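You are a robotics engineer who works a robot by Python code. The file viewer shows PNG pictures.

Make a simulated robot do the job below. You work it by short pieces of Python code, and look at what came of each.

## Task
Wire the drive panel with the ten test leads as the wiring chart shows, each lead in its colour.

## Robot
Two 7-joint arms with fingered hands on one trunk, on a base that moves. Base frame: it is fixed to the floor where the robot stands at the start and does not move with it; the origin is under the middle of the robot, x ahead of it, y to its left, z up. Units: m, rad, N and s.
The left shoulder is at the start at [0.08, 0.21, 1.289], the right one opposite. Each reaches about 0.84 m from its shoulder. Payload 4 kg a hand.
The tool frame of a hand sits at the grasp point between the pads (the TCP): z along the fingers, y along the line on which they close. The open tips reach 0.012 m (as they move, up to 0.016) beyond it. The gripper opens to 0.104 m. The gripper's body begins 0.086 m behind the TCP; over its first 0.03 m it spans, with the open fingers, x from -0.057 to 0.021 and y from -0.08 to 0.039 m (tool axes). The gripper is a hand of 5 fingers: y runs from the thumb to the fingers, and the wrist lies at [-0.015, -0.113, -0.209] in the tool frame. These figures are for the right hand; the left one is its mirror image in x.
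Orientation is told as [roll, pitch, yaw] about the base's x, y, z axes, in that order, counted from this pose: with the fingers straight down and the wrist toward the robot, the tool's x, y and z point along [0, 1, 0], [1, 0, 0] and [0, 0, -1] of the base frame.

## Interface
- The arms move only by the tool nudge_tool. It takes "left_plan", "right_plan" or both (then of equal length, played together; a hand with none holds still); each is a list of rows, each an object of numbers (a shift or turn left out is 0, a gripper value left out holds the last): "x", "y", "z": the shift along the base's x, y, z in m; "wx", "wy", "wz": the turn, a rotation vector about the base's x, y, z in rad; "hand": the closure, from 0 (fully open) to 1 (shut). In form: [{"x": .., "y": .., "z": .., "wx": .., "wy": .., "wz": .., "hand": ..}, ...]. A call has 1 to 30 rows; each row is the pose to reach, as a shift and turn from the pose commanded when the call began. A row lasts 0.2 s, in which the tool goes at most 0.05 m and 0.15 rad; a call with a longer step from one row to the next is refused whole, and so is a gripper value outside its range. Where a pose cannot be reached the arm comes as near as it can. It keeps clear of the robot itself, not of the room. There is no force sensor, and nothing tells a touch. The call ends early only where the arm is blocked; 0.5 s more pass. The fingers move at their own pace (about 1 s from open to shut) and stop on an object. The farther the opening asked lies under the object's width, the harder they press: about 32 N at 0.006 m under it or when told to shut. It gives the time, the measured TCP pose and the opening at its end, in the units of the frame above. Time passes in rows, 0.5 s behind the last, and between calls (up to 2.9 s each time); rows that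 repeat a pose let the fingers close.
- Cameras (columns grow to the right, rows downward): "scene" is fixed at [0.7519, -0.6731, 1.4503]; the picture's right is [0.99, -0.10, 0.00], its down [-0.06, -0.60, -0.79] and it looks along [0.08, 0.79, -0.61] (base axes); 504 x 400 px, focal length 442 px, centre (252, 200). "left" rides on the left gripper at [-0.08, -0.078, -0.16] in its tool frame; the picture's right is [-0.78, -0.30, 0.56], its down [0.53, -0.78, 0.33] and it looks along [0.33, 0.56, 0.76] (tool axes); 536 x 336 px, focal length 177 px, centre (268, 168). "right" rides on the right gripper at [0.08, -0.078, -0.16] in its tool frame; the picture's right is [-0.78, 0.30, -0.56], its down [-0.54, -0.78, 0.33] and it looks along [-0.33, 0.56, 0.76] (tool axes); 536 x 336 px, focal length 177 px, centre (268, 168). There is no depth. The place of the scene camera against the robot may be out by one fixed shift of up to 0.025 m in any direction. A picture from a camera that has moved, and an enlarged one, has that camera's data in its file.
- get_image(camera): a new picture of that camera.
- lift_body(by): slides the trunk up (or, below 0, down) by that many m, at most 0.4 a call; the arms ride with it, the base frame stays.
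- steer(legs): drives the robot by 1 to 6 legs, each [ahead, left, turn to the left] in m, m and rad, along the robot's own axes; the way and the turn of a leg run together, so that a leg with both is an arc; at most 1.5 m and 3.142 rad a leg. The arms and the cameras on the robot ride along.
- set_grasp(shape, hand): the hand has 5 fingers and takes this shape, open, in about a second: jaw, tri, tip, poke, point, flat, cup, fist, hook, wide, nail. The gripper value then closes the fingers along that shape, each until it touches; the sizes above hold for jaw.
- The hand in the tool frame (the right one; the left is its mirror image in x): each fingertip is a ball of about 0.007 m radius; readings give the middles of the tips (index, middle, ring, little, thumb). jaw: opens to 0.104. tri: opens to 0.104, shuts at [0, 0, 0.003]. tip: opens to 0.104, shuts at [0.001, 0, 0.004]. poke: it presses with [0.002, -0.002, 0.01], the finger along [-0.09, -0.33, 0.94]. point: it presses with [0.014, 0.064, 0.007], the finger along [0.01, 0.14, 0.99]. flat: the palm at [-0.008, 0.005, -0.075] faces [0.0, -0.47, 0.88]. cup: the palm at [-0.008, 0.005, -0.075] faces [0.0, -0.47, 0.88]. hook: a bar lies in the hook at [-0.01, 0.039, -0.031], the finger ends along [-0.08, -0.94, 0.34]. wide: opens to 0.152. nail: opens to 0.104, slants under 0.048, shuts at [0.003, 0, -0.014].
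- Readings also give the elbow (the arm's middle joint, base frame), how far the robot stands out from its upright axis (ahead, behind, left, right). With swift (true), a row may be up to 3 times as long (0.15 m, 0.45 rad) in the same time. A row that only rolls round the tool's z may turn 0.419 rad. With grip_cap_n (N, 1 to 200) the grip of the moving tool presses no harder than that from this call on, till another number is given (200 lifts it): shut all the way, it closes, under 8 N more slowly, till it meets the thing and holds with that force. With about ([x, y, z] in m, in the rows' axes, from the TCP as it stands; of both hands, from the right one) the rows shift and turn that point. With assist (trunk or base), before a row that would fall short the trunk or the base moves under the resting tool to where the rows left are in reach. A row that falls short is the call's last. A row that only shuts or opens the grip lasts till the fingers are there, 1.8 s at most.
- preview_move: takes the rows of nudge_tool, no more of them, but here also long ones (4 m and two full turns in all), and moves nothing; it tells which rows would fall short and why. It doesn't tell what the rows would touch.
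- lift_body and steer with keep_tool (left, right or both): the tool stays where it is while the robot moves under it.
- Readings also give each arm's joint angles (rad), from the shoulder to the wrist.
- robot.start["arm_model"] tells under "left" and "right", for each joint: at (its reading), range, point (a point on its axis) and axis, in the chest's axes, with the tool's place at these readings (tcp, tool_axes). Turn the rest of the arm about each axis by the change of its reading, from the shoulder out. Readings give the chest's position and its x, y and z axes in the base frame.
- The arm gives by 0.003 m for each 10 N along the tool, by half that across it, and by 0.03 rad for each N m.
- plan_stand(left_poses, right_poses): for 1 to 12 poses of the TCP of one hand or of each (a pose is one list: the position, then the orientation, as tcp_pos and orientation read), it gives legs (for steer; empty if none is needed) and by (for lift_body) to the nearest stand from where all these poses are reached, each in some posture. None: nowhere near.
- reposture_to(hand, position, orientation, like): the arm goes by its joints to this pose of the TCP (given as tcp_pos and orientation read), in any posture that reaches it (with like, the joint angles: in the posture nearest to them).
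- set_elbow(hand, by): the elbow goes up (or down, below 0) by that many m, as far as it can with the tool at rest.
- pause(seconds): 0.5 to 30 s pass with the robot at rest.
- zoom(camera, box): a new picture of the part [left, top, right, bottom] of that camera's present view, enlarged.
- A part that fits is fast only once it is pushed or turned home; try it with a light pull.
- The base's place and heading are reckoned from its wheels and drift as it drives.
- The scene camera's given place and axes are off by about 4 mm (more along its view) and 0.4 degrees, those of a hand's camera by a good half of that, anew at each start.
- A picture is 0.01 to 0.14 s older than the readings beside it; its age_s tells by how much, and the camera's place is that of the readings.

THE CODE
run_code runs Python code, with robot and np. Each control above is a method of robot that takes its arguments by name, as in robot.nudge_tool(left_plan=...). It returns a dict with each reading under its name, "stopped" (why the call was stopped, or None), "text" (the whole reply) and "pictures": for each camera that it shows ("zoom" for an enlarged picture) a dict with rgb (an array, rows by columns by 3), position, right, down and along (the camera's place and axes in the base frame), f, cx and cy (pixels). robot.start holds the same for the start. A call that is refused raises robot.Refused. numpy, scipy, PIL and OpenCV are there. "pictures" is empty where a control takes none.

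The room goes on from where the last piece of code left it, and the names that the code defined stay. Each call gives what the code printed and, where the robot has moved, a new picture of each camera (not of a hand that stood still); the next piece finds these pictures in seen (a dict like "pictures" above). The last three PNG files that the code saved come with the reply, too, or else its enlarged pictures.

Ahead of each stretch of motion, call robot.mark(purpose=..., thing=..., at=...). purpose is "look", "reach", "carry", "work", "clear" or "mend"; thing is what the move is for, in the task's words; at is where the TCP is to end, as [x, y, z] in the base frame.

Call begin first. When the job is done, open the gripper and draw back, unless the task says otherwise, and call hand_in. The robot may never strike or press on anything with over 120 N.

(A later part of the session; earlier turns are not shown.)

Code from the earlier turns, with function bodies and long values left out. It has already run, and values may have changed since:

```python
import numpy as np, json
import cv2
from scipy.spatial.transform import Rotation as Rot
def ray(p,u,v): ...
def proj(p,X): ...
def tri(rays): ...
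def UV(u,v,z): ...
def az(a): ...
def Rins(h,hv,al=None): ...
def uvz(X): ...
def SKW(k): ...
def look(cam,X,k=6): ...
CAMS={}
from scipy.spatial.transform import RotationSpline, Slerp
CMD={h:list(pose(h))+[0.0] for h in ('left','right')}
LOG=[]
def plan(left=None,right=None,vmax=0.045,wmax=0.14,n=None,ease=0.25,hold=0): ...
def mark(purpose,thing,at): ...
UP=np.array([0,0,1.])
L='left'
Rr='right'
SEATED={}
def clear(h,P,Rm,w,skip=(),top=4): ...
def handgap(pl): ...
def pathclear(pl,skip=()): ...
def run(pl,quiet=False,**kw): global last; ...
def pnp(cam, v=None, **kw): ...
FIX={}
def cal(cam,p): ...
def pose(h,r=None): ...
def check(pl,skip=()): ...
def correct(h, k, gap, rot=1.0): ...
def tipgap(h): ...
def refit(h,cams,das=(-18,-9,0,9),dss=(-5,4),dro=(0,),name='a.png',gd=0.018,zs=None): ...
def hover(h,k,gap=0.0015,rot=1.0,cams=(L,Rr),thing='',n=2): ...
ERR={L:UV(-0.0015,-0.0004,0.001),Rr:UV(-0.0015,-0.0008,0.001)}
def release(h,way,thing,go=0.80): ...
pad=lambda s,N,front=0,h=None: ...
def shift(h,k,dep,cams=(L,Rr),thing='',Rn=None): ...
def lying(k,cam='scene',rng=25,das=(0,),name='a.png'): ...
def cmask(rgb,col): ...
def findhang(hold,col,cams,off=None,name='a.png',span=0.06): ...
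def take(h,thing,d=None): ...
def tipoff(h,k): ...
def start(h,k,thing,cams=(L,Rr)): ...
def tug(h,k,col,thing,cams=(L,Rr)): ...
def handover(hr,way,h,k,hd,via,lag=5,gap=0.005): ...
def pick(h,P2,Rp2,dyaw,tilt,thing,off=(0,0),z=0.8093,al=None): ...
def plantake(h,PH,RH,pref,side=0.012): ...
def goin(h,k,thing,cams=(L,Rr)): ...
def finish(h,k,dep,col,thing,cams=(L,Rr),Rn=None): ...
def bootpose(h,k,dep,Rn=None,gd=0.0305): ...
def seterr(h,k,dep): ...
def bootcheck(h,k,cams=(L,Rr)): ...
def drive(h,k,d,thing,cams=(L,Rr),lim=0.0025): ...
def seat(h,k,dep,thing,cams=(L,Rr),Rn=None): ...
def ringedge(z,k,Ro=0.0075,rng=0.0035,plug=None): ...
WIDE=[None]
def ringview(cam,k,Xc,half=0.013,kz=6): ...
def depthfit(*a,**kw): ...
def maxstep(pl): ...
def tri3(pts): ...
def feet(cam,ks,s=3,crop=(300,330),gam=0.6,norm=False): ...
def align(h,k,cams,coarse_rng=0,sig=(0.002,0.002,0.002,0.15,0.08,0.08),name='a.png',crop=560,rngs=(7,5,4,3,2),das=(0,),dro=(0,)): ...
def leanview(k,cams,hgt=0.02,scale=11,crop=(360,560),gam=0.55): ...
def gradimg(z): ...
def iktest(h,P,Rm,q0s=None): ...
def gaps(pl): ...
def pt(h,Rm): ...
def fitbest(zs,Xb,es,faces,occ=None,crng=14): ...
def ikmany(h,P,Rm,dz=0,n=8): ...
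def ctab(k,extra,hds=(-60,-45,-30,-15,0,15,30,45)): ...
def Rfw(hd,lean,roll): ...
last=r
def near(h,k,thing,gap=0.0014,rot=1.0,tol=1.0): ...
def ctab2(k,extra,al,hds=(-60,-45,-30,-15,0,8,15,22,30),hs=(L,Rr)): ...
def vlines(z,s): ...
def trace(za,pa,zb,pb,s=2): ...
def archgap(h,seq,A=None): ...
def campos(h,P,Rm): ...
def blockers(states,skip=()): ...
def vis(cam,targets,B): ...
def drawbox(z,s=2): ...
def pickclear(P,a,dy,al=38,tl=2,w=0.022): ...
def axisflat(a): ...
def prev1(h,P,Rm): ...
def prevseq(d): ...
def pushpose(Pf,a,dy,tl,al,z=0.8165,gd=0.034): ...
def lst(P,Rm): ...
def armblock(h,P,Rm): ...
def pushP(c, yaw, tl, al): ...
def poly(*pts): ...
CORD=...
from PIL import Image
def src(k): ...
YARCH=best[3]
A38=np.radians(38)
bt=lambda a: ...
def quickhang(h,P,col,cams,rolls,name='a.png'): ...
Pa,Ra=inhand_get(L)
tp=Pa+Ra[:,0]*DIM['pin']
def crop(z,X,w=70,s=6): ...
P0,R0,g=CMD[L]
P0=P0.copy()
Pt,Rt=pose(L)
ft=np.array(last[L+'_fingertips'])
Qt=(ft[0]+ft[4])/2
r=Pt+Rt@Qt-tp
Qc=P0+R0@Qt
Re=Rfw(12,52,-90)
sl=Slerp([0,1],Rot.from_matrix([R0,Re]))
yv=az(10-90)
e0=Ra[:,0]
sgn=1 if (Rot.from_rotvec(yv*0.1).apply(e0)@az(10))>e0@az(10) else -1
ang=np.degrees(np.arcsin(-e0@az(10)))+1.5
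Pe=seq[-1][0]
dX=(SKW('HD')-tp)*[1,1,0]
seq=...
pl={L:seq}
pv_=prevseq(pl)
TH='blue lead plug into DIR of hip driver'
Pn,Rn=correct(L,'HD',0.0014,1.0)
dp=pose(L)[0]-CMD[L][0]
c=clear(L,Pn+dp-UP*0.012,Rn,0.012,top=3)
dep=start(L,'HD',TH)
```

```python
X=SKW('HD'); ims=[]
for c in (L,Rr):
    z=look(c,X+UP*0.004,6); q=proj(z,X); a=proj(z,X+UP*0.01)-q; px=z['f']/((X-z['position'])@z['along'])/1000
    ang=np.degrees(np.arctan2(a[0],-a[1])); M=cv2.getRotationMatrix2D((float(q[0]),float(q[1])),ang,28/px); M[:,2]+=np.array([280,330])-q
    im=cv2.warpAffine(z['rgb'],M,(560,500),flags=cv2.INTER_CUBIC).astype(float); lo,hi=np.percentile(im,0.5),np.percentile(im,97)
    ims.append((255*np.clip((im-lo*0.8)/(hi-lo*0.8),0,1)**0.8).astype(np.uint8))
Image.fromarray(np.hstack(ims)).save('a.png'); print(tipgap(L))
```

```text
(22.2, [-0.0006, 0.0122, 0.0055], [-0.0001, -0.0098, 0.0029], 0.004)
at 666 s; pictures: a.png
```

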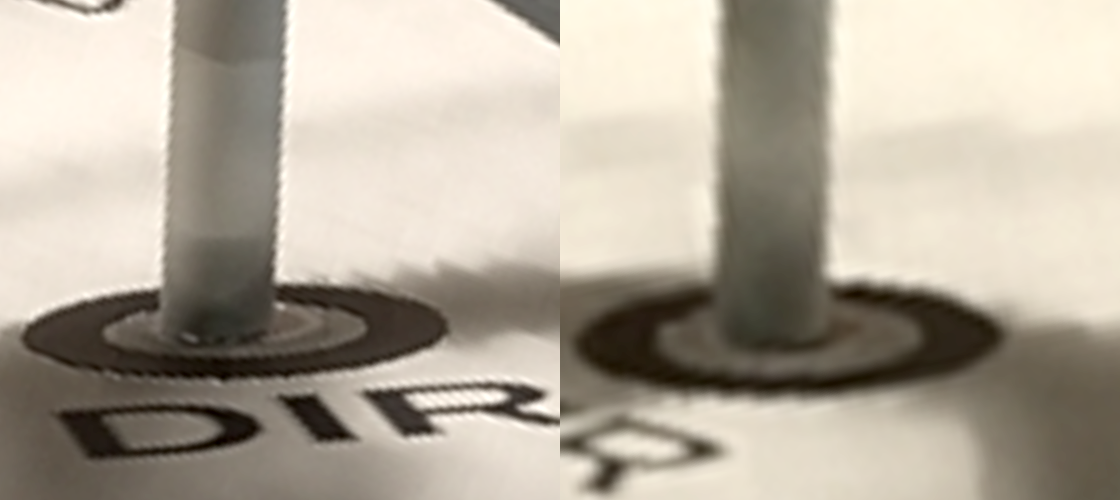

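```python
P0,R0,g=CMD[L]; P0=P0.copy(); mark('mend',TH,P0+UP*0.0045)
run({L:[(P0+UP*0.003,R0,1),(P0+UP*0.0045,R0,1)]}); pnp(L); pnp(Rr); zs=align(L,'HD',[L,Rr],coarse_rng=12,das=(-3,0,3)); print(tipgap(L))
def pinview(k,cams,name='b.png'):
    X=SKW(k); ims=[]
    for c in cams:
        z=look(c,X+UP*0.004,6); q=proj(z,X); a=proj(z,X+UP*0.01)-q; px=z['f']/((X-z['position'])@z['along'])/1000
        ang=np.degrees(np.arctan2(a[0],-a[1])); M=cv2.getRotationMatrix2D((float(q[0]),float(q[1])),ang,28/px); M[:,2]+=np.array([320,330])-q
        im=cv2.warpAffine(z['rgb'],M,(560,500),flags=cv2.INTER_CUBIC).astype(float); lo,hi=np.percentile(im,0.5),np.percentile(im,97)
        ims.append((255*np.clip((im-lo*0.8)/(hi-lo*0.8),0,1)**0.8).astype(np.uint8))
    Image.fromarray(np.hstack(ims)).save(name)
pinview('HD',(L,Rr))
```

```text
left uvz [ 0.7067 -0.3122  0.8798] err mm [-1.5  0.4  1.9] (read [0.8 0.  0.9] ) mrad [-2. -2. -0.] w 0.004 q [ 0.74  0.33 -1.94  1.89 -0.58 -1.   -0.3 ] elb [0.44 0.04 0.93]
t 666.4 chest z 1.2086 stopped None
  pnp left 0 [0. 0. 0. 0. 0. 0.] px None
  pnp right 0 [0. 0. 0. 0. 0. 0.] px None
  rings [('left', 0.69, 1.21), ('right', 0.72, 1.71)]
left in hand: alpha 29.7 skew 0.0 roll 7.1 tip [-27.4   1.6  24.6] pinch in plug [-17.4  -0.9   4.3]
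  score [0.66 0.77] tip-socket mm [0.7 2.1 1.8] tilt deg [0.1 3.7]
(22.2, [-0.0006, 0.0122, 0.0055], [-0.0001, -0.0098, 0.0029], 0.004)
at 666 s; pictures: scene, left, a.png, b.png
```

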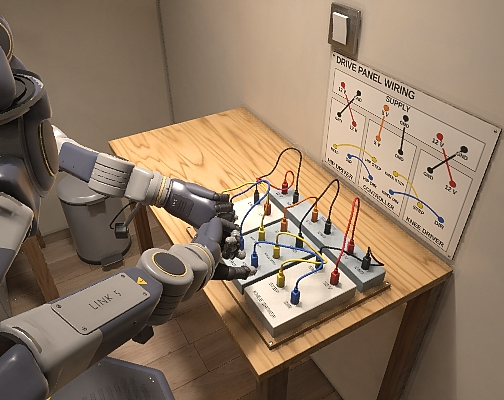

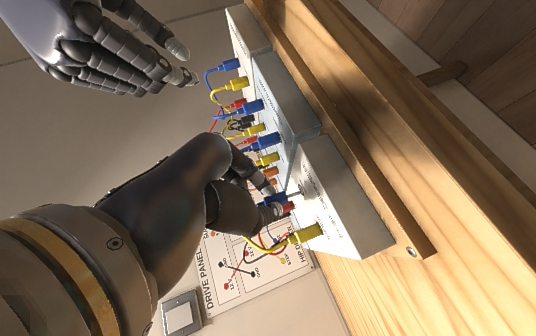

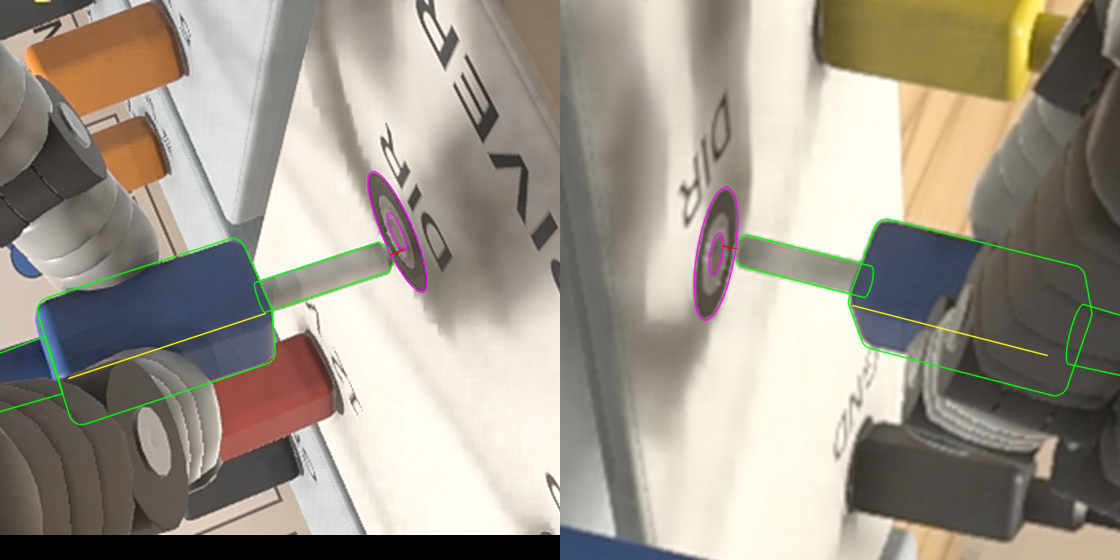

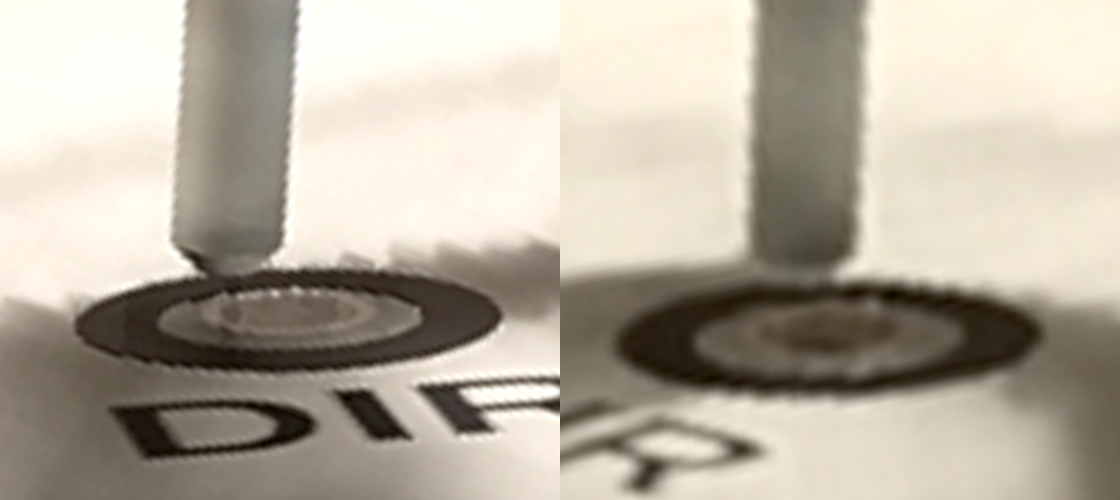

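```python
dep=near(L,'HD',TH,gap=0.0014,rot=1.0,tol=0.8); print(dep); pinview('HD',(L,Rr))
```

```text
pnp left 0 [0. 0. 0. 0. 0. 0.] px None
  pnp right 0 [0. 0. 0. 0. 0. 0.] px None
left uvz [ 0.7066 -0.3116  0.88  ] err mm [-1.   0.7  2.3] (read [1.1 0.8 1. ] ) mrad [ 0. -3. -2.] w 0.004 q [ 0.79  0.37 -2.01  1.9  -0.6  -0.96 -0.2 ] elb [0.44 0.05 0.93]
t 667.1 chest z 1.2086 stopped None
  rings [('left', 0.69, 1.72), ('right', 0.67, 1.79)]
left in hand: alpha 30.1 skew -0.4 roll 12.4 tip [-27.8   1.5  24.2] pinch in plug [-17.5  -1.3   3.4]
  score [0.64 0.8 ] tip-socket mm [0.1 0.4 1.8] tilt deg [0.4 0.6]
  pnp left 0 [0. 0. 0. 0. 0. 0.] px None
  pnp right 0 [0. 0. 0. 0. 0. 0.] px None
left uvz [ 0.706  -0.3116  0.8743] err mm [-1.5  1.1  2. ] (read [-0.2  0.9  1. ] ) mrad [-0. -1. -1.] w 0.004 q [ 0.8   0.37 -2.02  1.88 -0.61 -0.95 -0.18] elb [0.44 0.05 0.93]
t 668.2 chest z 1.2086 stopped None
  rings [('left', 0.63, 2.52), ('right', 0.64, 1.72)]
left in hand: alpha 31.2 skew -1.0 roll 7.0 tip [-27.1   2.   24.2] pinch in plug [-16.9  -1.7   3. ]
  score [0.59 0.61] tip-socket mm [-0.2 -0.  -3.2] tilt deg [1.3 1.4]
left uvz [ 0.7072 -0.3115  0.8664] err mm [-0.9  0.5  2.1] (read [0.8 0.8 1.2] ) mrad [ 0. -4. -3.] w 0.0045 q [ 0.81  0.38 -2.05  1.86 -0.63 -0.93 -0.15] elb [0.44 0.05 0.93]
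t 669.4 chest z 1.2087 stopped None
  pnp left 0 [0. 0. 0. 0. 0. 0.] px None
  pnp right 0 [0. 0. 0. 0. 0. 0.] px None
  rings [('left', -0.95, 1.6), ('right', -1.0, 1.56)]
left in hand: alpha 27.7 skew -1.0 roll -2.9 tip [-26.5   1.4  21.9] pinch in plug [-15.3  -0.5   4.7]
  score [0.44 0.33] tip-socket mm [-0.7  0.3 -9.5] tilt deg [-2.1  0.6]
(19.9, [-0.0015, 0.0111, 0.0032], [0.0001, -0.0087, 0.0031], 0.0045)
0.009527908951215403
at 669 s; pictures: scene, left, a.png, b.png
```

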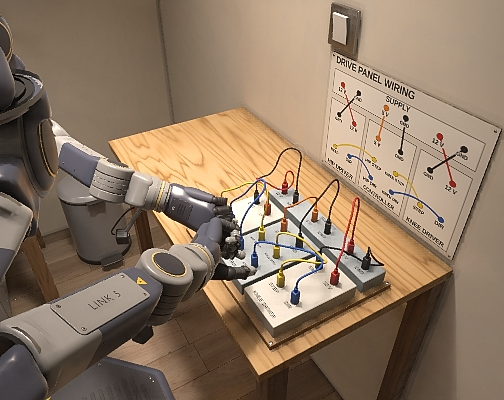

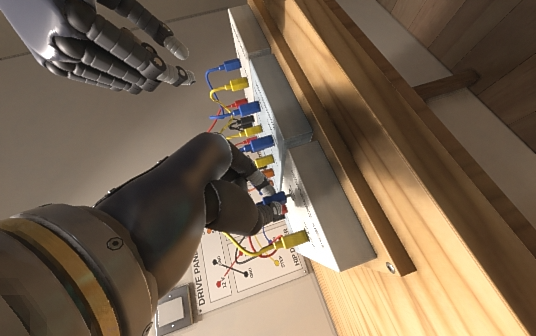

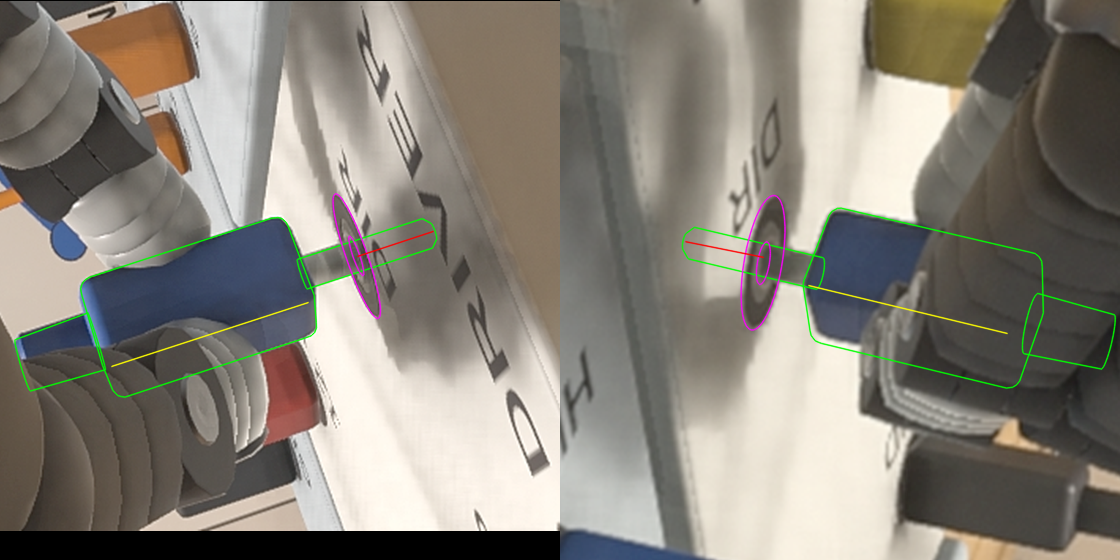

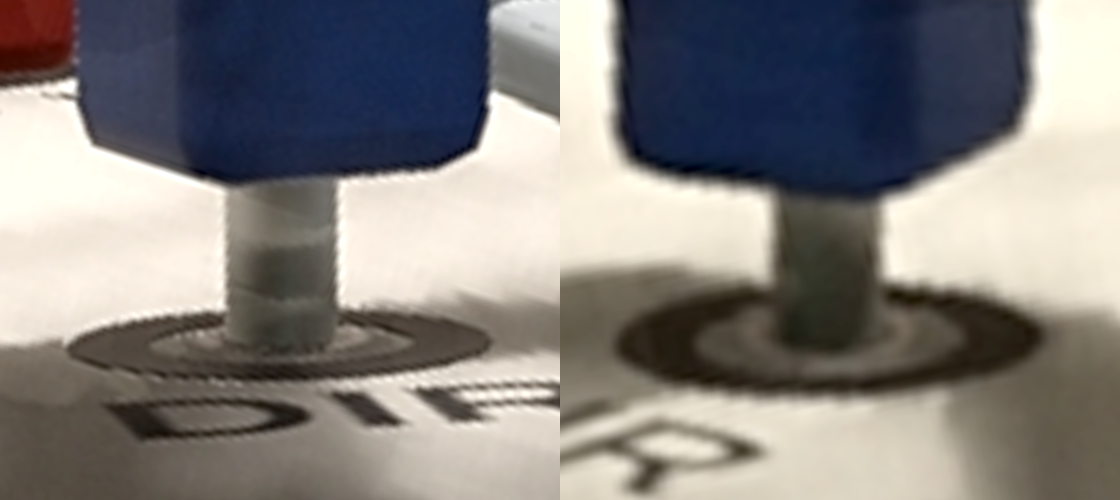

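```python
X=SKW('HD'); rs=[]
for c in (L,Rr):
    z=look(c,X+UP*0.008,6); uv,s2=ringedge(z,'HD',plug=WIDE[0]); o,d=ray(z,uv[0],uv[1]); rs.append((o,d)); print(c,round(float(s2),2),np.round(1000*uvz(o+d*((X-o)@d)-X),2))
Xa,er=tri(rs); print(np.round(1000*uvz(Xa-X),2),er)
print({k:(v[0],np.round(1000*v[1],1)) for k,v in FIX.items()})
```

```text
left 0.91 [ 0.2  1.4 -0.6]
right 1.0 [-1.1  1.1 -0.2]
[-0.6  1.6 -0.4] [np.float64(5.547183428871829e-05), np.float64(5.547183428834195e-05)]
{'left': (array([ 0.5831, -0.0372,  0.8744]), array([0., 0., 0., 0., 0., 0.])), 'right': (array([ 0.648 , -0.299 ,  0.9413]), array([0., 0., 0., 0., 0., 0.]))}
at 669 s; pictures: 4828_zoom.png, 4829_zoom.png
```

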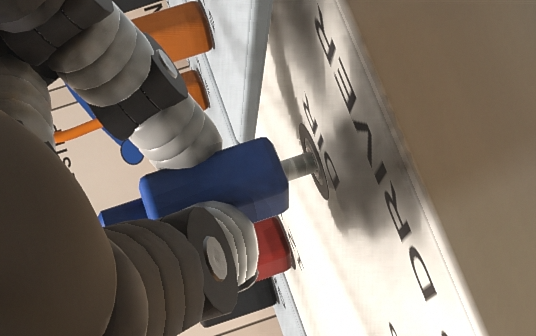

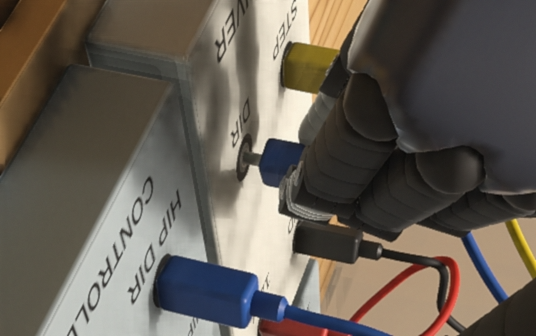

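```python
ERR[L]=UV(-0.0006,-0.0015,0)
d=finish(L,'HD',dep,'blue',TH,Rn=Rins(L,az(12),A38))
Image.fromarray(np.hstack([feet(Rr,['HD','CHD'],norm=True),feet(L,['HD','HS'],norm=True)])).save('b.png')
```

```text
ERR [-1.  -0.5  2. ]
left uvz [ 0.7118 -0.314   0.8829] err mm [-1.4 -0.3  2.6] (read [-0.6  0.8  1.5] ) mrad [ 4. -1.  2.] w 0.0049 q [ 0.7   0.33 -1.79  1.92 -0.34 -1.   -0.37] elb [0.44 0.03 0.93]
t 672.5 chest z 1.2079 stopped None
left 1 mean off mm [0.8 0.8] score 0.74
  pnp left 0 [0. 0. 0. 0. 0. 0.] px None
right 1 mean off mm [-1.5  0.8] score 0.73
  pnp right 0 [0. 0. 0. 0. 0. 0.] px None
(18.9, [-0.0011, 0.0101, 0.0042], [0.0001, -0.0087, 0.0031], 0.0049)
  depth mm 9.8 lateral [ 0.6 -0.2] tilt [-0.7  2.2] face az 22 score 0.37
left in hand: alpha 37.6 skew -2.2 roll 10.3 tip [-38.1  -1.9  33.5] pinch in plug [-31.8  -0.7  -0.8]
  boot grip: gap 18.9 fore/aft mm 1.1 up mm -0.8
left uvz [ 0.71   -0.3123  0.8718] err mm [-2.6 -0.9  8.8] (read [-1.3 -0.7  6.8] ) mrad [  4. -12.  -2.] w 0.0048 q [ 0.77  0.35 -1.88  1.9  -0.38 -0.95 -0.32] elb [0.43 0.04 0.93]
t 674.3 chest z 1.2083 stopped None
  pnp left 0 [0. 0. 0. 0. 0. 0.] px None
  pnp right 0 [0. 0. 0. 0. 0. 0.] px None
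  depth mm 16.1 lateral [ 0.5 -0. ] tilt [0.  0.3] face az 6 score 0.60
left in hand: alpha 37.4 skew -0.5 roll -5.4 tip [-33.8   0.2  31.4] pinch in plug [-28.6  -0.7  -0.7]
(20.4, [-0.0016, 0.0109, 0.0042], [0.0044, -0.0085, 0.0027], 0.0048)
left uvz [ 0.7117 -0.3106  0.8774] err mm [-0.9  0.8  3.1] (read [0.4 0.4 1.3] ) mrad [ 2. -0.  1.] w 0.0039 q [ 0.74  0.34 -1.84  1.92 -0.35 -0.98 -0.35] elb [0.43 0.04 0.93]
t 675.1 chest z 1.2081 stopped None
  pnp left 0 [0. 0. 0. 0. 0. 0.] px None
  pnp right 0 [0. 0. 0. 0. 0. 0.] px None
  depth mm 16.1 lateral [0.6 0. ] tilt [ 0.1 -0.2] face az 6 score 0.65
left in hand: alpha 38.0 skew 0.3 roll -5.9 tip [-39.    1.9  33.7] pinch in plug [-32.1   1.4  -0.9]
(16.2, [-0.0009, 0.0083, 0.0035], [-0.0017, -0.0079, 0.0031], 0.0039)
HELD
at 675 s; pictures: scene, left, a.png, b.png
```

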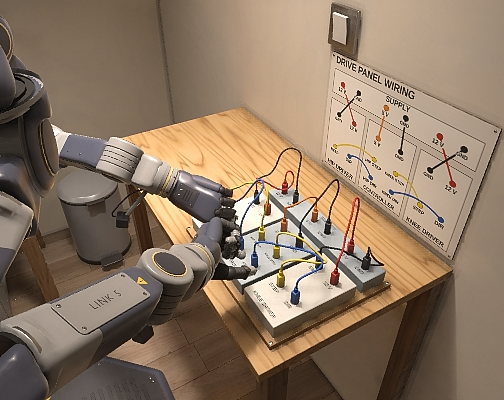

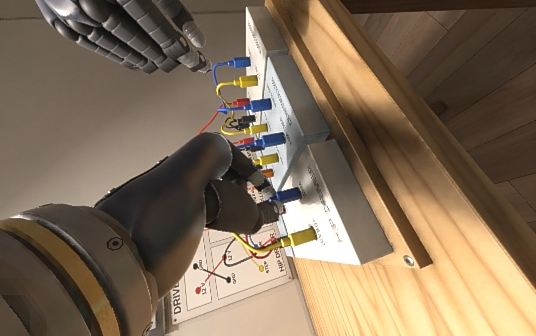

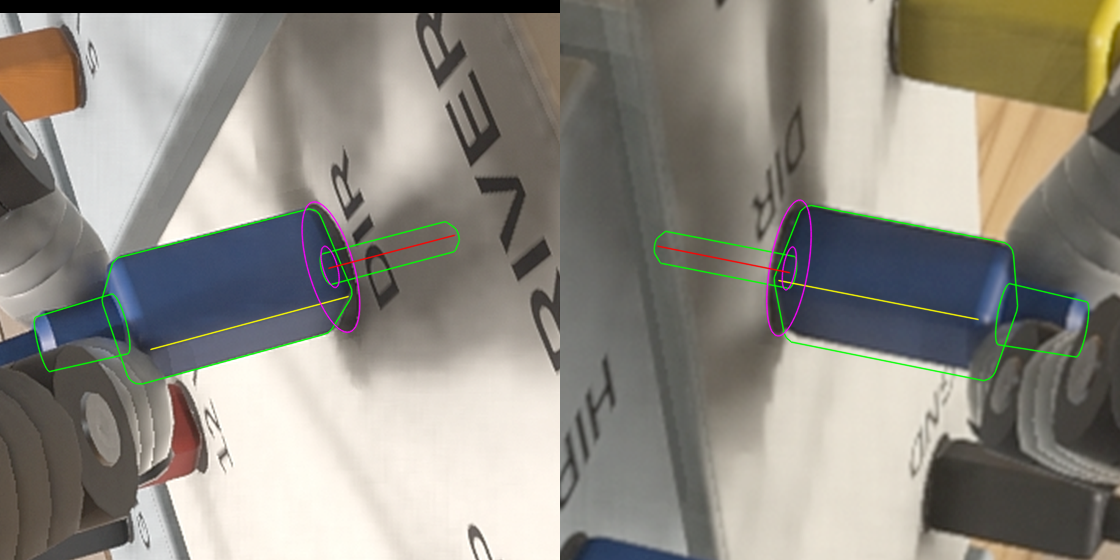

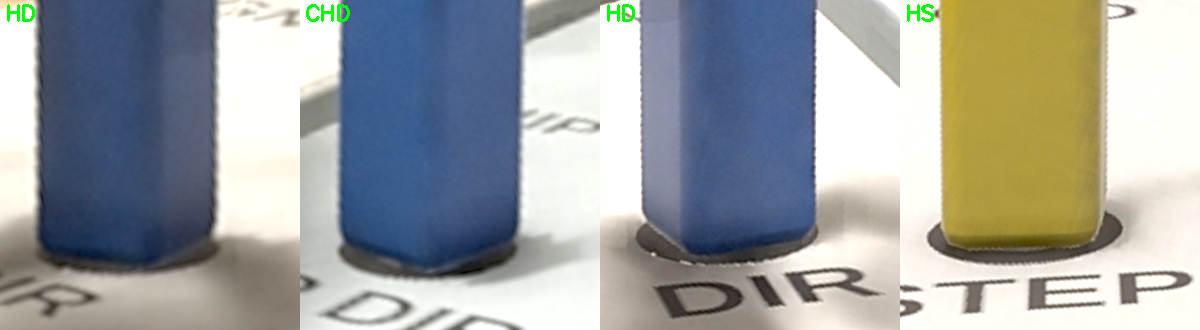

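```python
ks=list(SEATED); print(len(ks),ks)
def sheet(cam,ks,name):
    rows_=[]
    for i in range(0,len(ks),5): rows_.append(feet(cam,ks[i:i+5],norm=True))
    im=np.vstack(rows_); Image.fromarray(im).resize((im.shape[1]*3//4,im.shape[0]*3//4),Image.LANCZOS).save(name)
sheet(Rr,ks,'a.png'); sheet(L,ks,'b.png'); sheet('scene',ks,'c.png')
```

```text
20 ['SGc', 'KG', 'S12c', 'K12', 'CKS', 'KS', 'CKD', 'KD', 'CG', 'SGb', 'C5', 'S5', 'SGa', 'HG', 'H12', 'S12a', 'CHS', 'HS', 'CHD', 'HD']
at 675 s; pictures: a.png, b.png, c.png
```

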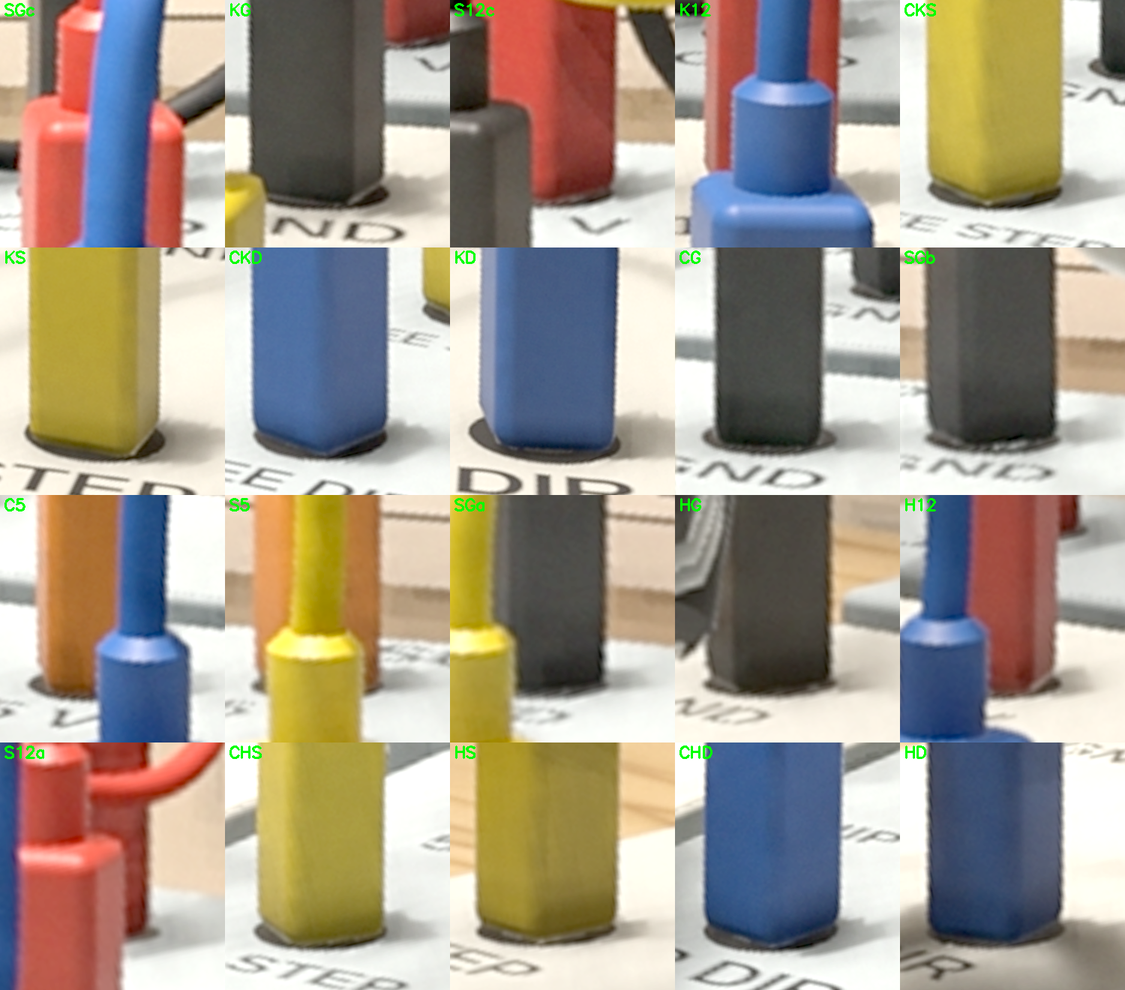

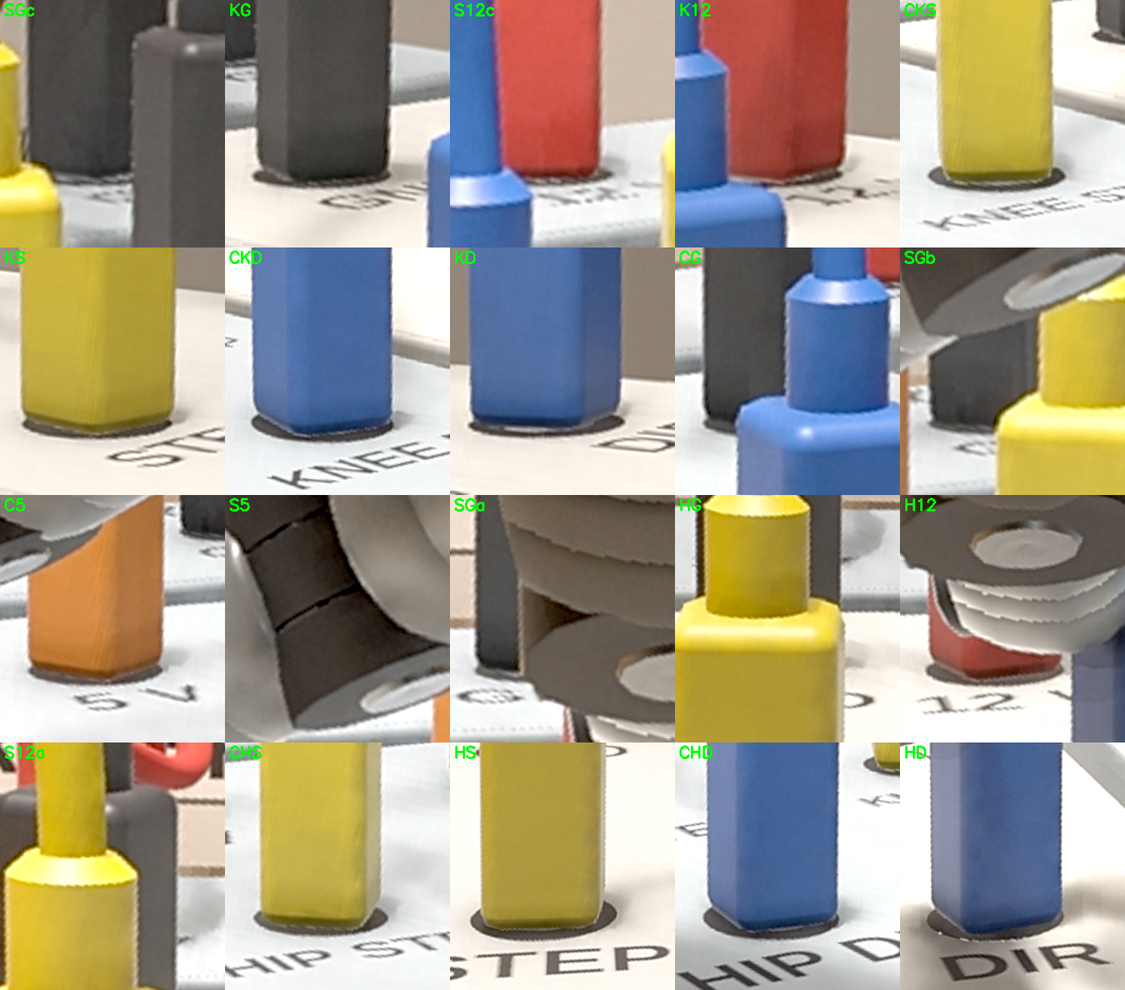

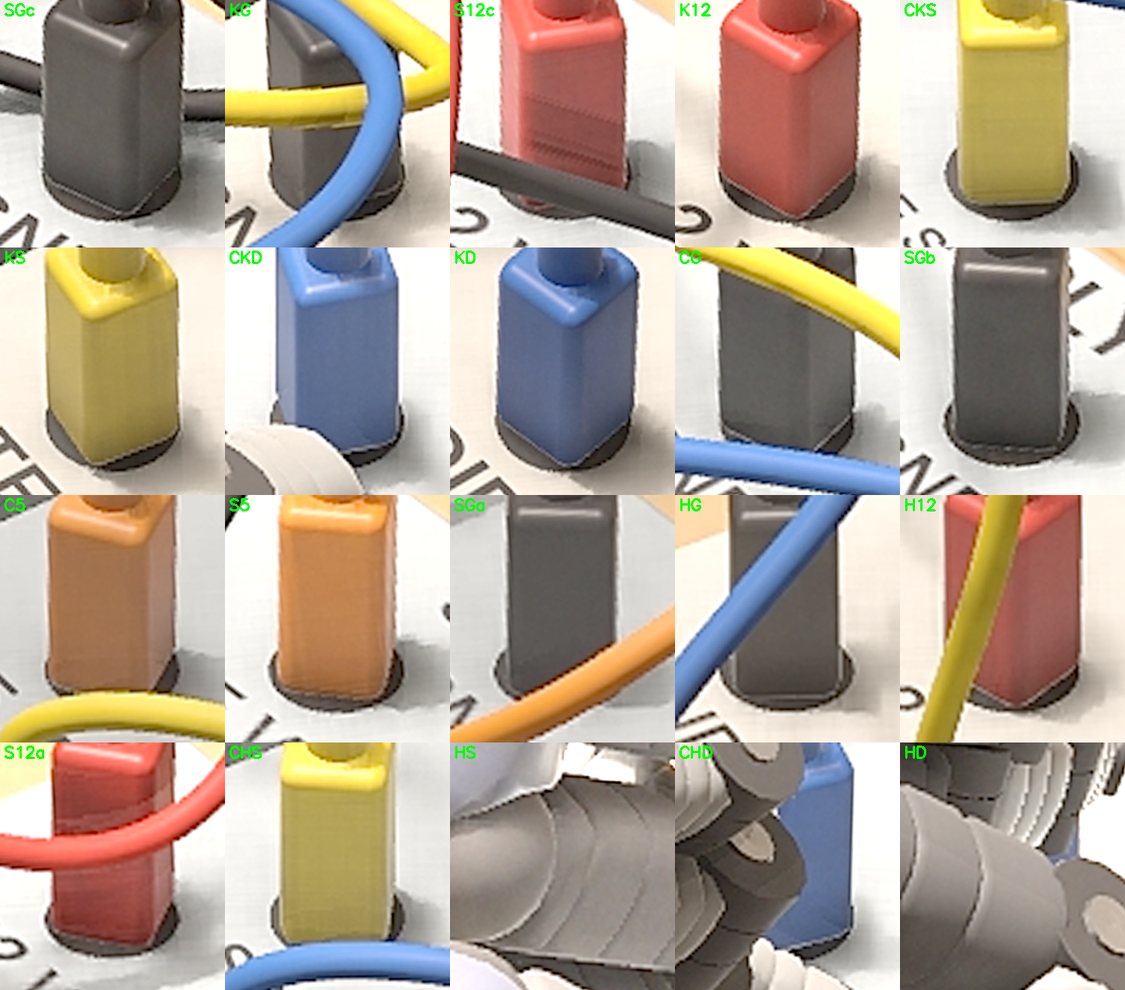

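```python
def big(cam,k,sc=26):
    X=SKW(k); z=look(cam,X+UP*0.004,6); q=proj(z,X); a=proj(z,X+UP*0.01)-q; px=z['f']/((X-z['position'])@z['along'])/1000
    ang=np.degrees(np.arctan2(a[0],-a[1])); M=cv2.getRotationMatrix2D((float(q[0]),float(q[1])),ang,sc/px); M[:,2]+=np.array([270,200])-q
    im=cv2.warpAffine(z['rgb'],M,(540,320),flags=cv2.INTER_CUBIC); im=np.ascontiguousarray((255*(im/255.)**0.7).astype(np.uint8)); cv2.putText(im,k+' '+cam,(5,20),0,0.7,(0,255,0),2); return im
Image.fromarray(np.vstack([np.hstack([big(c,k) for k in ('KD','KS','CKD')]) for c in (L,Rr)])).save('a.png')
```

```text
at 675 s; pictures: a.png
```

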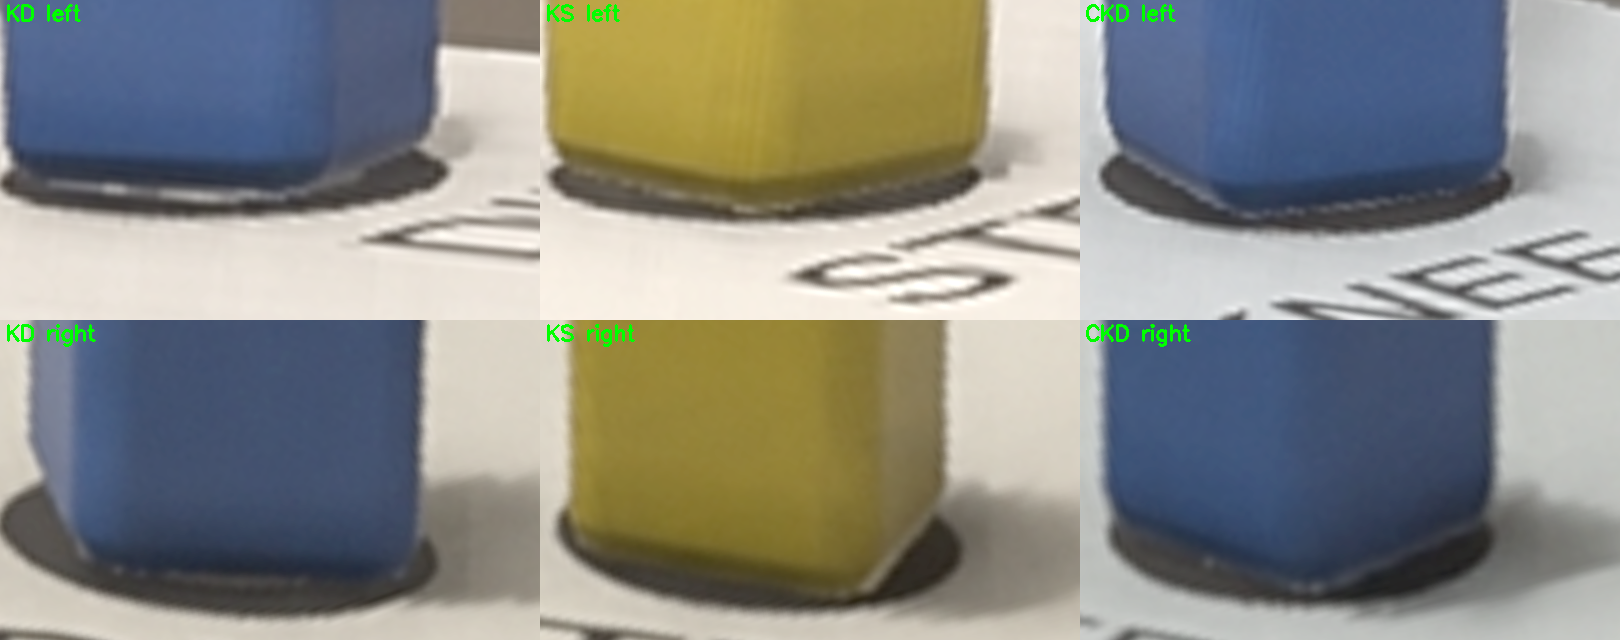

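```python
for k in ('KS','CKD','CKS','KG','CHS','HS','CHD','KD'):
    print(k,end=' ')
    try: depthfit(k,[Rr,L],None,name='a.png' if k=='KD' else 'x.png',rolls=(-40,-25,-10,5,20,35))
    except Exception as e: print('fail',e)
import os; os.remove('x.png')
```

```text
KS   depth mm 15.5 lateral [-0.1 -0.2] tilt [0.3 0. ] face az 87 score 0.74
CKD   depth mm 15.7 lateral [-0.2 -0.4] tilt [-0.6 -0.6] face az 0 score 0.63
CKS   depth mm 15.5 lateral [ 0.2 -0.2] tilt [-0.6 -0.8] face az 52 score 0.66
KG   depth mm 16.5 lateral [-0.8  0.9] tilt [ 1.5 -1.3] face az 71 score 0.40
CHS   depth mm 15.8 lateral [0.4 0. ] tilt [-0.3  0. ] face az 54 score 0.69
HS   depth mm 15.9 lateral [ 0.4 -0. ] tilt [ 0.3 -0.2] face az 86 score 0.71
CHD   depth mm 15.8 lateral [ 0.4 -0.1] tilt [-0.6  0.4] face az 77 score 0.59
KD   depth mm 15.7 lateral [ 0.4 -0.1] tilt [-0.5  0.6] face az 8 score 0.72
at 675 s; pictures: a.png
```

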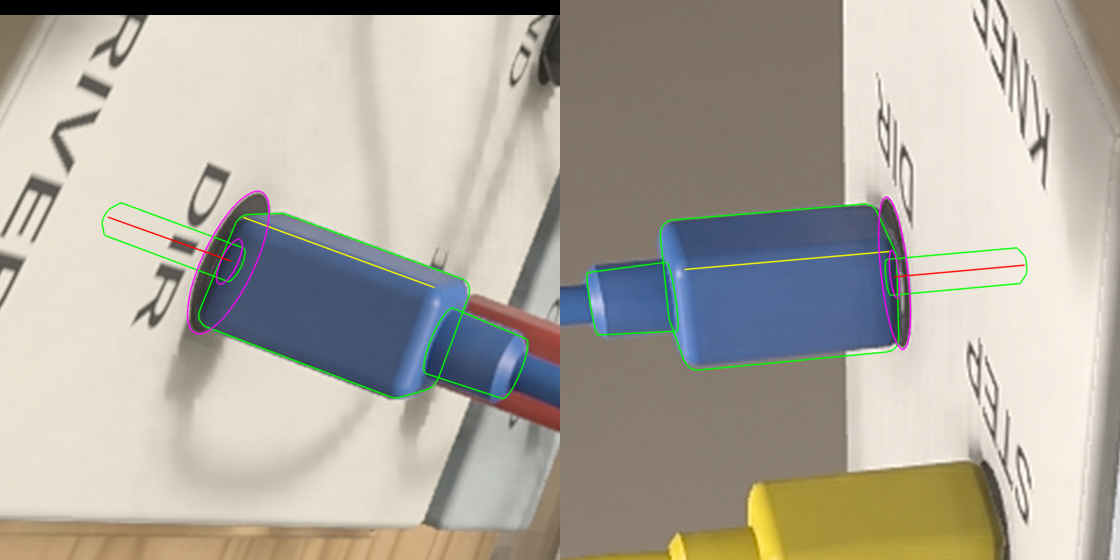

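```python
seqL=release(L,[(UV(0.662,-0.315,0.915),Rfw(10,53,-90),0.74),(UV(0.635,-0.25,0.975),Rfw(2,56,-90),0.4),(UV(0.635,-0.12,1.04),Rfw(-10,58,-90),0.0)],'')
seqR=plan(right=[(UV(0.635,-0.51,0.955),Rfw(-5,55,90),0.6),(UV(0.62,-0.58,1.03),Rfw(-8,56,90),0.0)],vmax=0.025)[Rr]
N=max(len(seqL),len(seqR))+2; pl={L:pad(seqL,N,0,L),Rr:pad(seqR,N,0,Rr)}
print(gaps(pl)); check(pl,skip=('HD',)); print(archgap(L,pl[L],YARCH),archgap(Rr,pl[Rr],CORD)); print([round(a[2],2) for a in pl[L]],[round(a[2],2) for a in pl[Rr]])
```

```text
[0.076 0.091 0.104 0.112 0.128 0.166 0.21  0.256 0.294 0.33  0.361 0.369
 0.369 0.369]
left min margin 0.0 max err 0.0084 max dq 0.38
right min margin 0.0 max err 0.063 max dq 0.29
hand gap 0.076
left tightest ((9.8, 'HS', 'thumb tip'), 0)
right tightest ((51.3, 'CKD', 'index tip'), 0)
tcp dist [0.183 0.214 0.228 0.308 0.389 0.453 0.46 ]
left max step 0.038 0.059
right max step 0.022 0.012
["left hand would fall short: row 9, 10, 11, 12, 13, 14 (row 9: the arm would meet the robot's body; short by 0.041 m and 0.052 rad; the last pose is in reach with the trunk moved by 0.05 m; with assist the robot looks for a place from which the rows are in reach)", "right hand would fall short: row 4, 5, 6, 7, 8, 9, 10, 11, 12, 13, 14 (row 4: the arm would meet the robot's body; short by 0.022 m and 0.0 rad; another posture of the arm reaches the last pose; with assist the robot looks for a place from which the rows are in reach)"]
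[15, 15, 19, 35, 58, 75, 88, 104, 126, 151, 173, 178, 178, 178] [47, 61, 78, 93, 107, 121, 135, 147, 149, 149, 149, 149, 149, 149]
[0.8, 0.8, 0.8, 0.78, 0.69, 0.55, 0.43, 0.31, 0.21, 0.1, 0.02, 0.0, 0.0, 0.0] [0.74, 0.69, 0.63, 0.53, 0.4, 0.28, 0.15, 0.03, 0.0, 0.0, 0.0, 0.0, 0.0, 0.0]
at 675 s; pictures: scene
```

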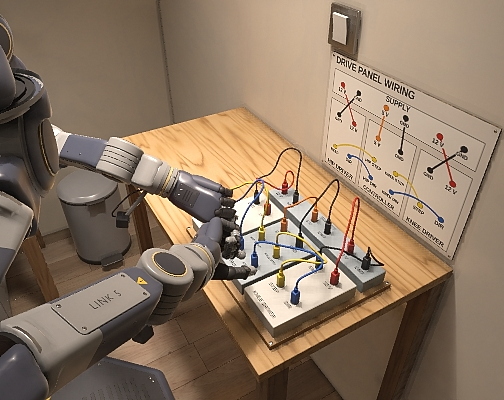

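```python
seqL=release(L,[(UV(0.672,-0.312,0.912),Rfw(10,53,-90),0.76),(UV(0.662,-0.245,0.975),Rfw(0,56,-90),0.5),(UV(0.69,-0.09,1.03),Rfw(-10,58,-90),0.0)],'')
seqR=plan(right=[(UV(0.66,-0.505,0.96),Rfw(-3,56,90),0.65),(UV(0.675,-0.56,1.02),Rfw(3,58,90),0.35),(UV(0.69,-0.65,1.04),Rfw(8,58,90),0.0)],vmax=0.028)[Rr]
N=max(len(seqL),len(seqR))+1; pl={L:pad(seqL,N,0,L),Rr:pad(seqR,N,0,Rr)}
print(gaps(pl)); check(pl,skip=('HD',)); print(archgap(L,pl[L],YARCH),archgap(Rr,pl[Rr],CORD))
BAR=poly((0.714,-0.311,0.877),(0.716,-0.314,0.915),(0.74,-0.335,0.965),(0.735,-0.37,0.96),(0.705,-0.375,0.91),(0.70,-0.375,0.877)); print(archgap(L,pl[L],BAR))
```

```text
[0.075 0.088 0.101 0.114 0.147 0.194 0.251 0.312 0.375 0.434 0.471 0.478
 0.478]
left min margin 0.1 max err 0.0 max dq 0.35
right min margin 0.0 max err 0.0254 max dq 0.13
hand gap 0.075
left tightest ((9.8, 'HS', 'thumb tip'), 0)
right tightest ((49.2, 'CKD', 'index tip'), 0)
tcp dist [0.181 0.21  0.241 0.341 0.461 0.553 0.56 ]
left max step 0.04 0.073
right max step 0.026 0.035
["right hand would fall short: row 5, 6, 7, 8, 9, 10, 11, 12, 13 (row 5: the arm would meet the robot's body; short by 0.019 m and 0.017 rad; another posture of the arm reaches the last pose; with assist the robot looks for a place from which the rows are in reach)"]
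[15, 15, 19, 34, 48, 57, 75, 98, 122, 147, 166, 170, 170] [44, 52, 66, 82, 97, 112, 122, 130, 137, 142, 144, 144, 144]
[8, 8, 10, 26, 40, 57, 82, 109, 137, 166, 189, 194, 194]
at 675 s; pictures: scene
```

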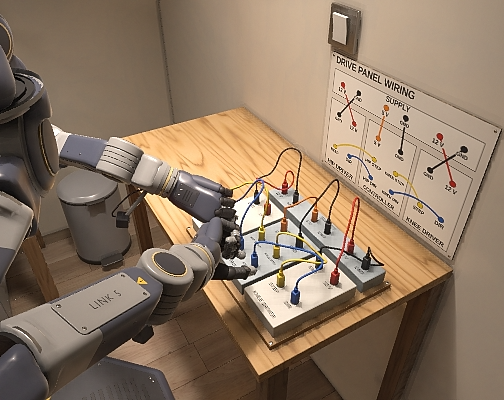

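```python
cands={'up':[(UV(0.665,-0.47,0.965),Rfw(0,56,90),0.65),(UV(0.685,-0.46,1.03),Rfw(8,58,90),0.3),(UV(0.69,-0.46,1.08),Rfw(12,60,90),0.0)],
'out':[(UV(0.66,-0.53,0.94),Rfw(5,56,90),0.65),(UV(0.67,-0.62,0.965),Rfw(20,58,90),0.35),(UV(0.68,-0.70,0.98),Rfw(30,60,90),0.0)],
'out2':[(UV(0.66,-0.51,0.95),Rfw(8,58,90),0.65),(UV(0.665,-0.56,1.0),Rfw(25,62,90),0.35),(UV(0.67,-0.60,1.04),Rfw(35,66,90),0.0)],
'out3':[(UV(0.66,-0.52,0.945),Rfw(-8,60,90),0.65),(UV(0.675,-0.60,0.98),Rfw(-15,68,90),0.35),(UV(0.68,-0.68,1.0),Rfw(-20,74,90),0.0)]}
SR={}
for n_,w in cands.items():
    s=plan(right=w,vmax=0.028)[Rr]; SR[n_]=s; print(n_,len(s),prevseq({Rr:s}),min(archgap(Rr,s,CORD))); pathclear({Rr:s})
```

```text
up 8 ['every row is in reach'] 43
right tightest ((49.8, 'CKD', 'index tip'), 0)
out 11 ['every row is in reach'] 45
right tightest ((49.1, 'CKD', 'index tip'), 0)
out2 8 ['every row is in reach'] 45
right tightest ((51.3, 'CKD', 'index tip'), 0)
out3 11 ["right hand would fall short: row 6, 7, 8, 9, 10, 11 (row 6: the arm would meet the robot's body; short by 0.005 m and 0.017 rad; another posture of the arm reaches the last pose; with assist the robot looks for a place from which the rows are in reach)"] 44
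right tightest ((49.1, 'CKD', 'index tip'), 0)
at 675 s; pictures: scene
```

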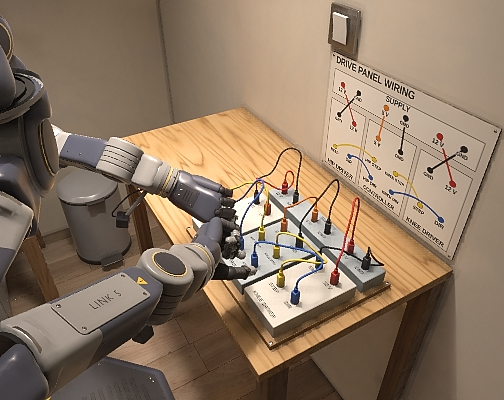

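```python
print(uvz(CAMS['scene']['position']))
c=cal(L,CAMS[L]); print([proj(c,UV(*a)).round() for a in ((0.58,-0.87,1.08),(0.68,-0.70,0.98),(0.41,-0.92,1.1))])
c2=cal('scene',CAMS['scene']); print([proj(c2,UV(*a)).round() for a in ((0.58,-0.87,1.08),(0.68,-0.70,0.98),(0.58,-0.87,0.0))])
im=Image.new('RGB',(1072,672)); im.paste(Image.fromarray(seen[L]['rgb']).resize((1072,672),Image.LANCZOS)); im.save('a.png')
s=SR['out']; P_,R_,_=s[-1]; print('wrist',uvz(P_+R_@np.array([-0.015,-0.113,-0.209])))
old=[(uvz(np.array(r['right_elbow']))) for c_,r in LOG if 'right_elbow' in r]; print('elbow was as far right as',min(old,key=lambda a:a[1]))
```

```text
[ 0.4119 -0.9212  1.4503]
[array([  20., -182.]), array([143., -19.]), array([-353., -867.])]
[array([412., 467.]), array([351., 329.]), array([308., 672.])]
wrist [ 0.5862 -0.8846  1.0975]
elbow was as far right as [ 0.3714 -0.7684  1.2403]
at 675 s; pictures: a.png
```

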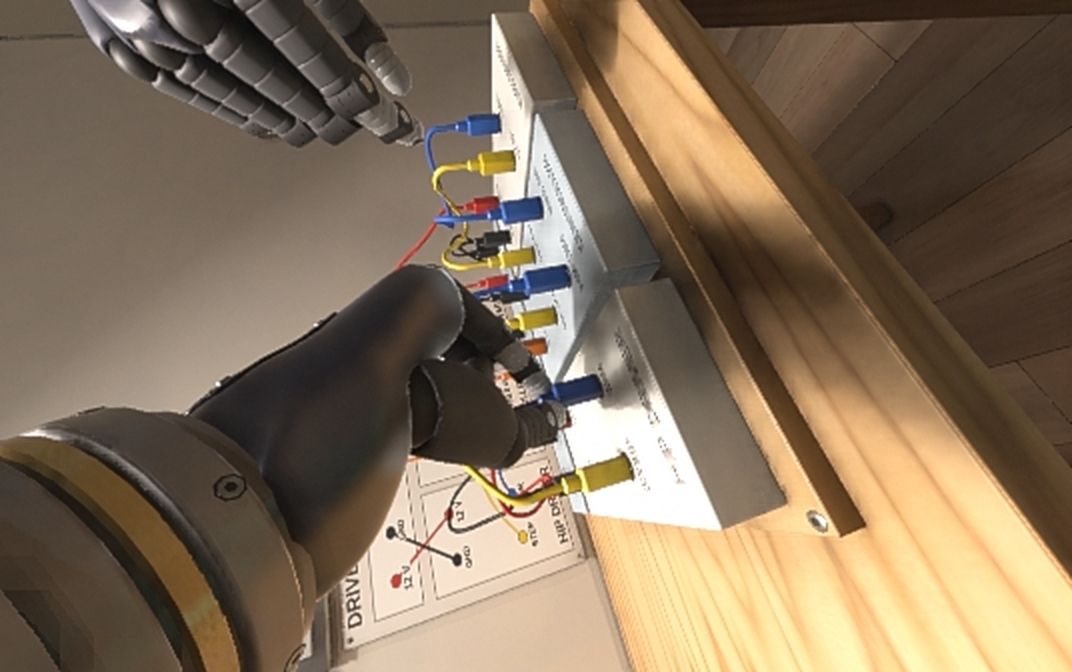

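```python
seqR=plan(right=[(UV(0.66,-0.515,0.945),Rfw(5,57,90),0.65),(UV(0.667,-0.58,0.985),Rfw(19,60,90),0.35),(UV(0.672,-0.635,1.02),Rfw(28,62,90),0.0)],vmax=0.024)[Rr]
N=max(len(seqL),len(seqR))+1; pl={L:pad(seqL,N,0,L),Rr:pad(seqR,N,0,Rr)}
pv_=prevseq(pl); print(pv_,handgap(pl),archgap(Rr,pl[Rr],CORD))
if 'every row' in pv_[0]:
    mark('clear','blue lead',pl[L][-1][0]); run(pl)
    z1=look('scene',UV(0.78,-0.40,0.88),2.2); Image.fromarray(z1['rgb']).resize((1260,1000),Image.LANCZOS).save('a.png')
    z2=robot.zoom(camera='scene',box=[315,55,490,265])['pictures']['zoom']['rgb']; Image.fromarray(z2).resize((z2.shape[1]*2,z2.shape[0]*2),Image.LANCZOS).save('b.png')
```

```text
['every row is in reach'] 0.076 [44, 52, 60, 66, 77, 89, 98, 109, 123, 135, 137, 137, 137]
left uvz [ 0.6885 -0.0879  1.0329] err mm [-1.5  2.1  2.9] (read [-0.4  0.5  2.8] ) mrad [-4.  1. -1.] w 0.1013 q [ 1.59  1.81 -1.98  2.32  0.02  0.19  0.15] elb [0.35 0.24 1.29]
right uvz [ 0.6668 -0.6366  1.0206] err mm [-5.2 -1.6  0.6] (read [-1.7 -0.6  0.3] ) mrad [-4.  2.  1.] w 0.0991 q [ 1.74  1.74 -2.05  1.52 -0.11  1.35 -0.1 ] elb [ 0.3  -0.75  1.27]
t 679.2 chest z 1.2094 stopped None
at 679 s; pictures: scene, right, left, a.png, b.png
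```

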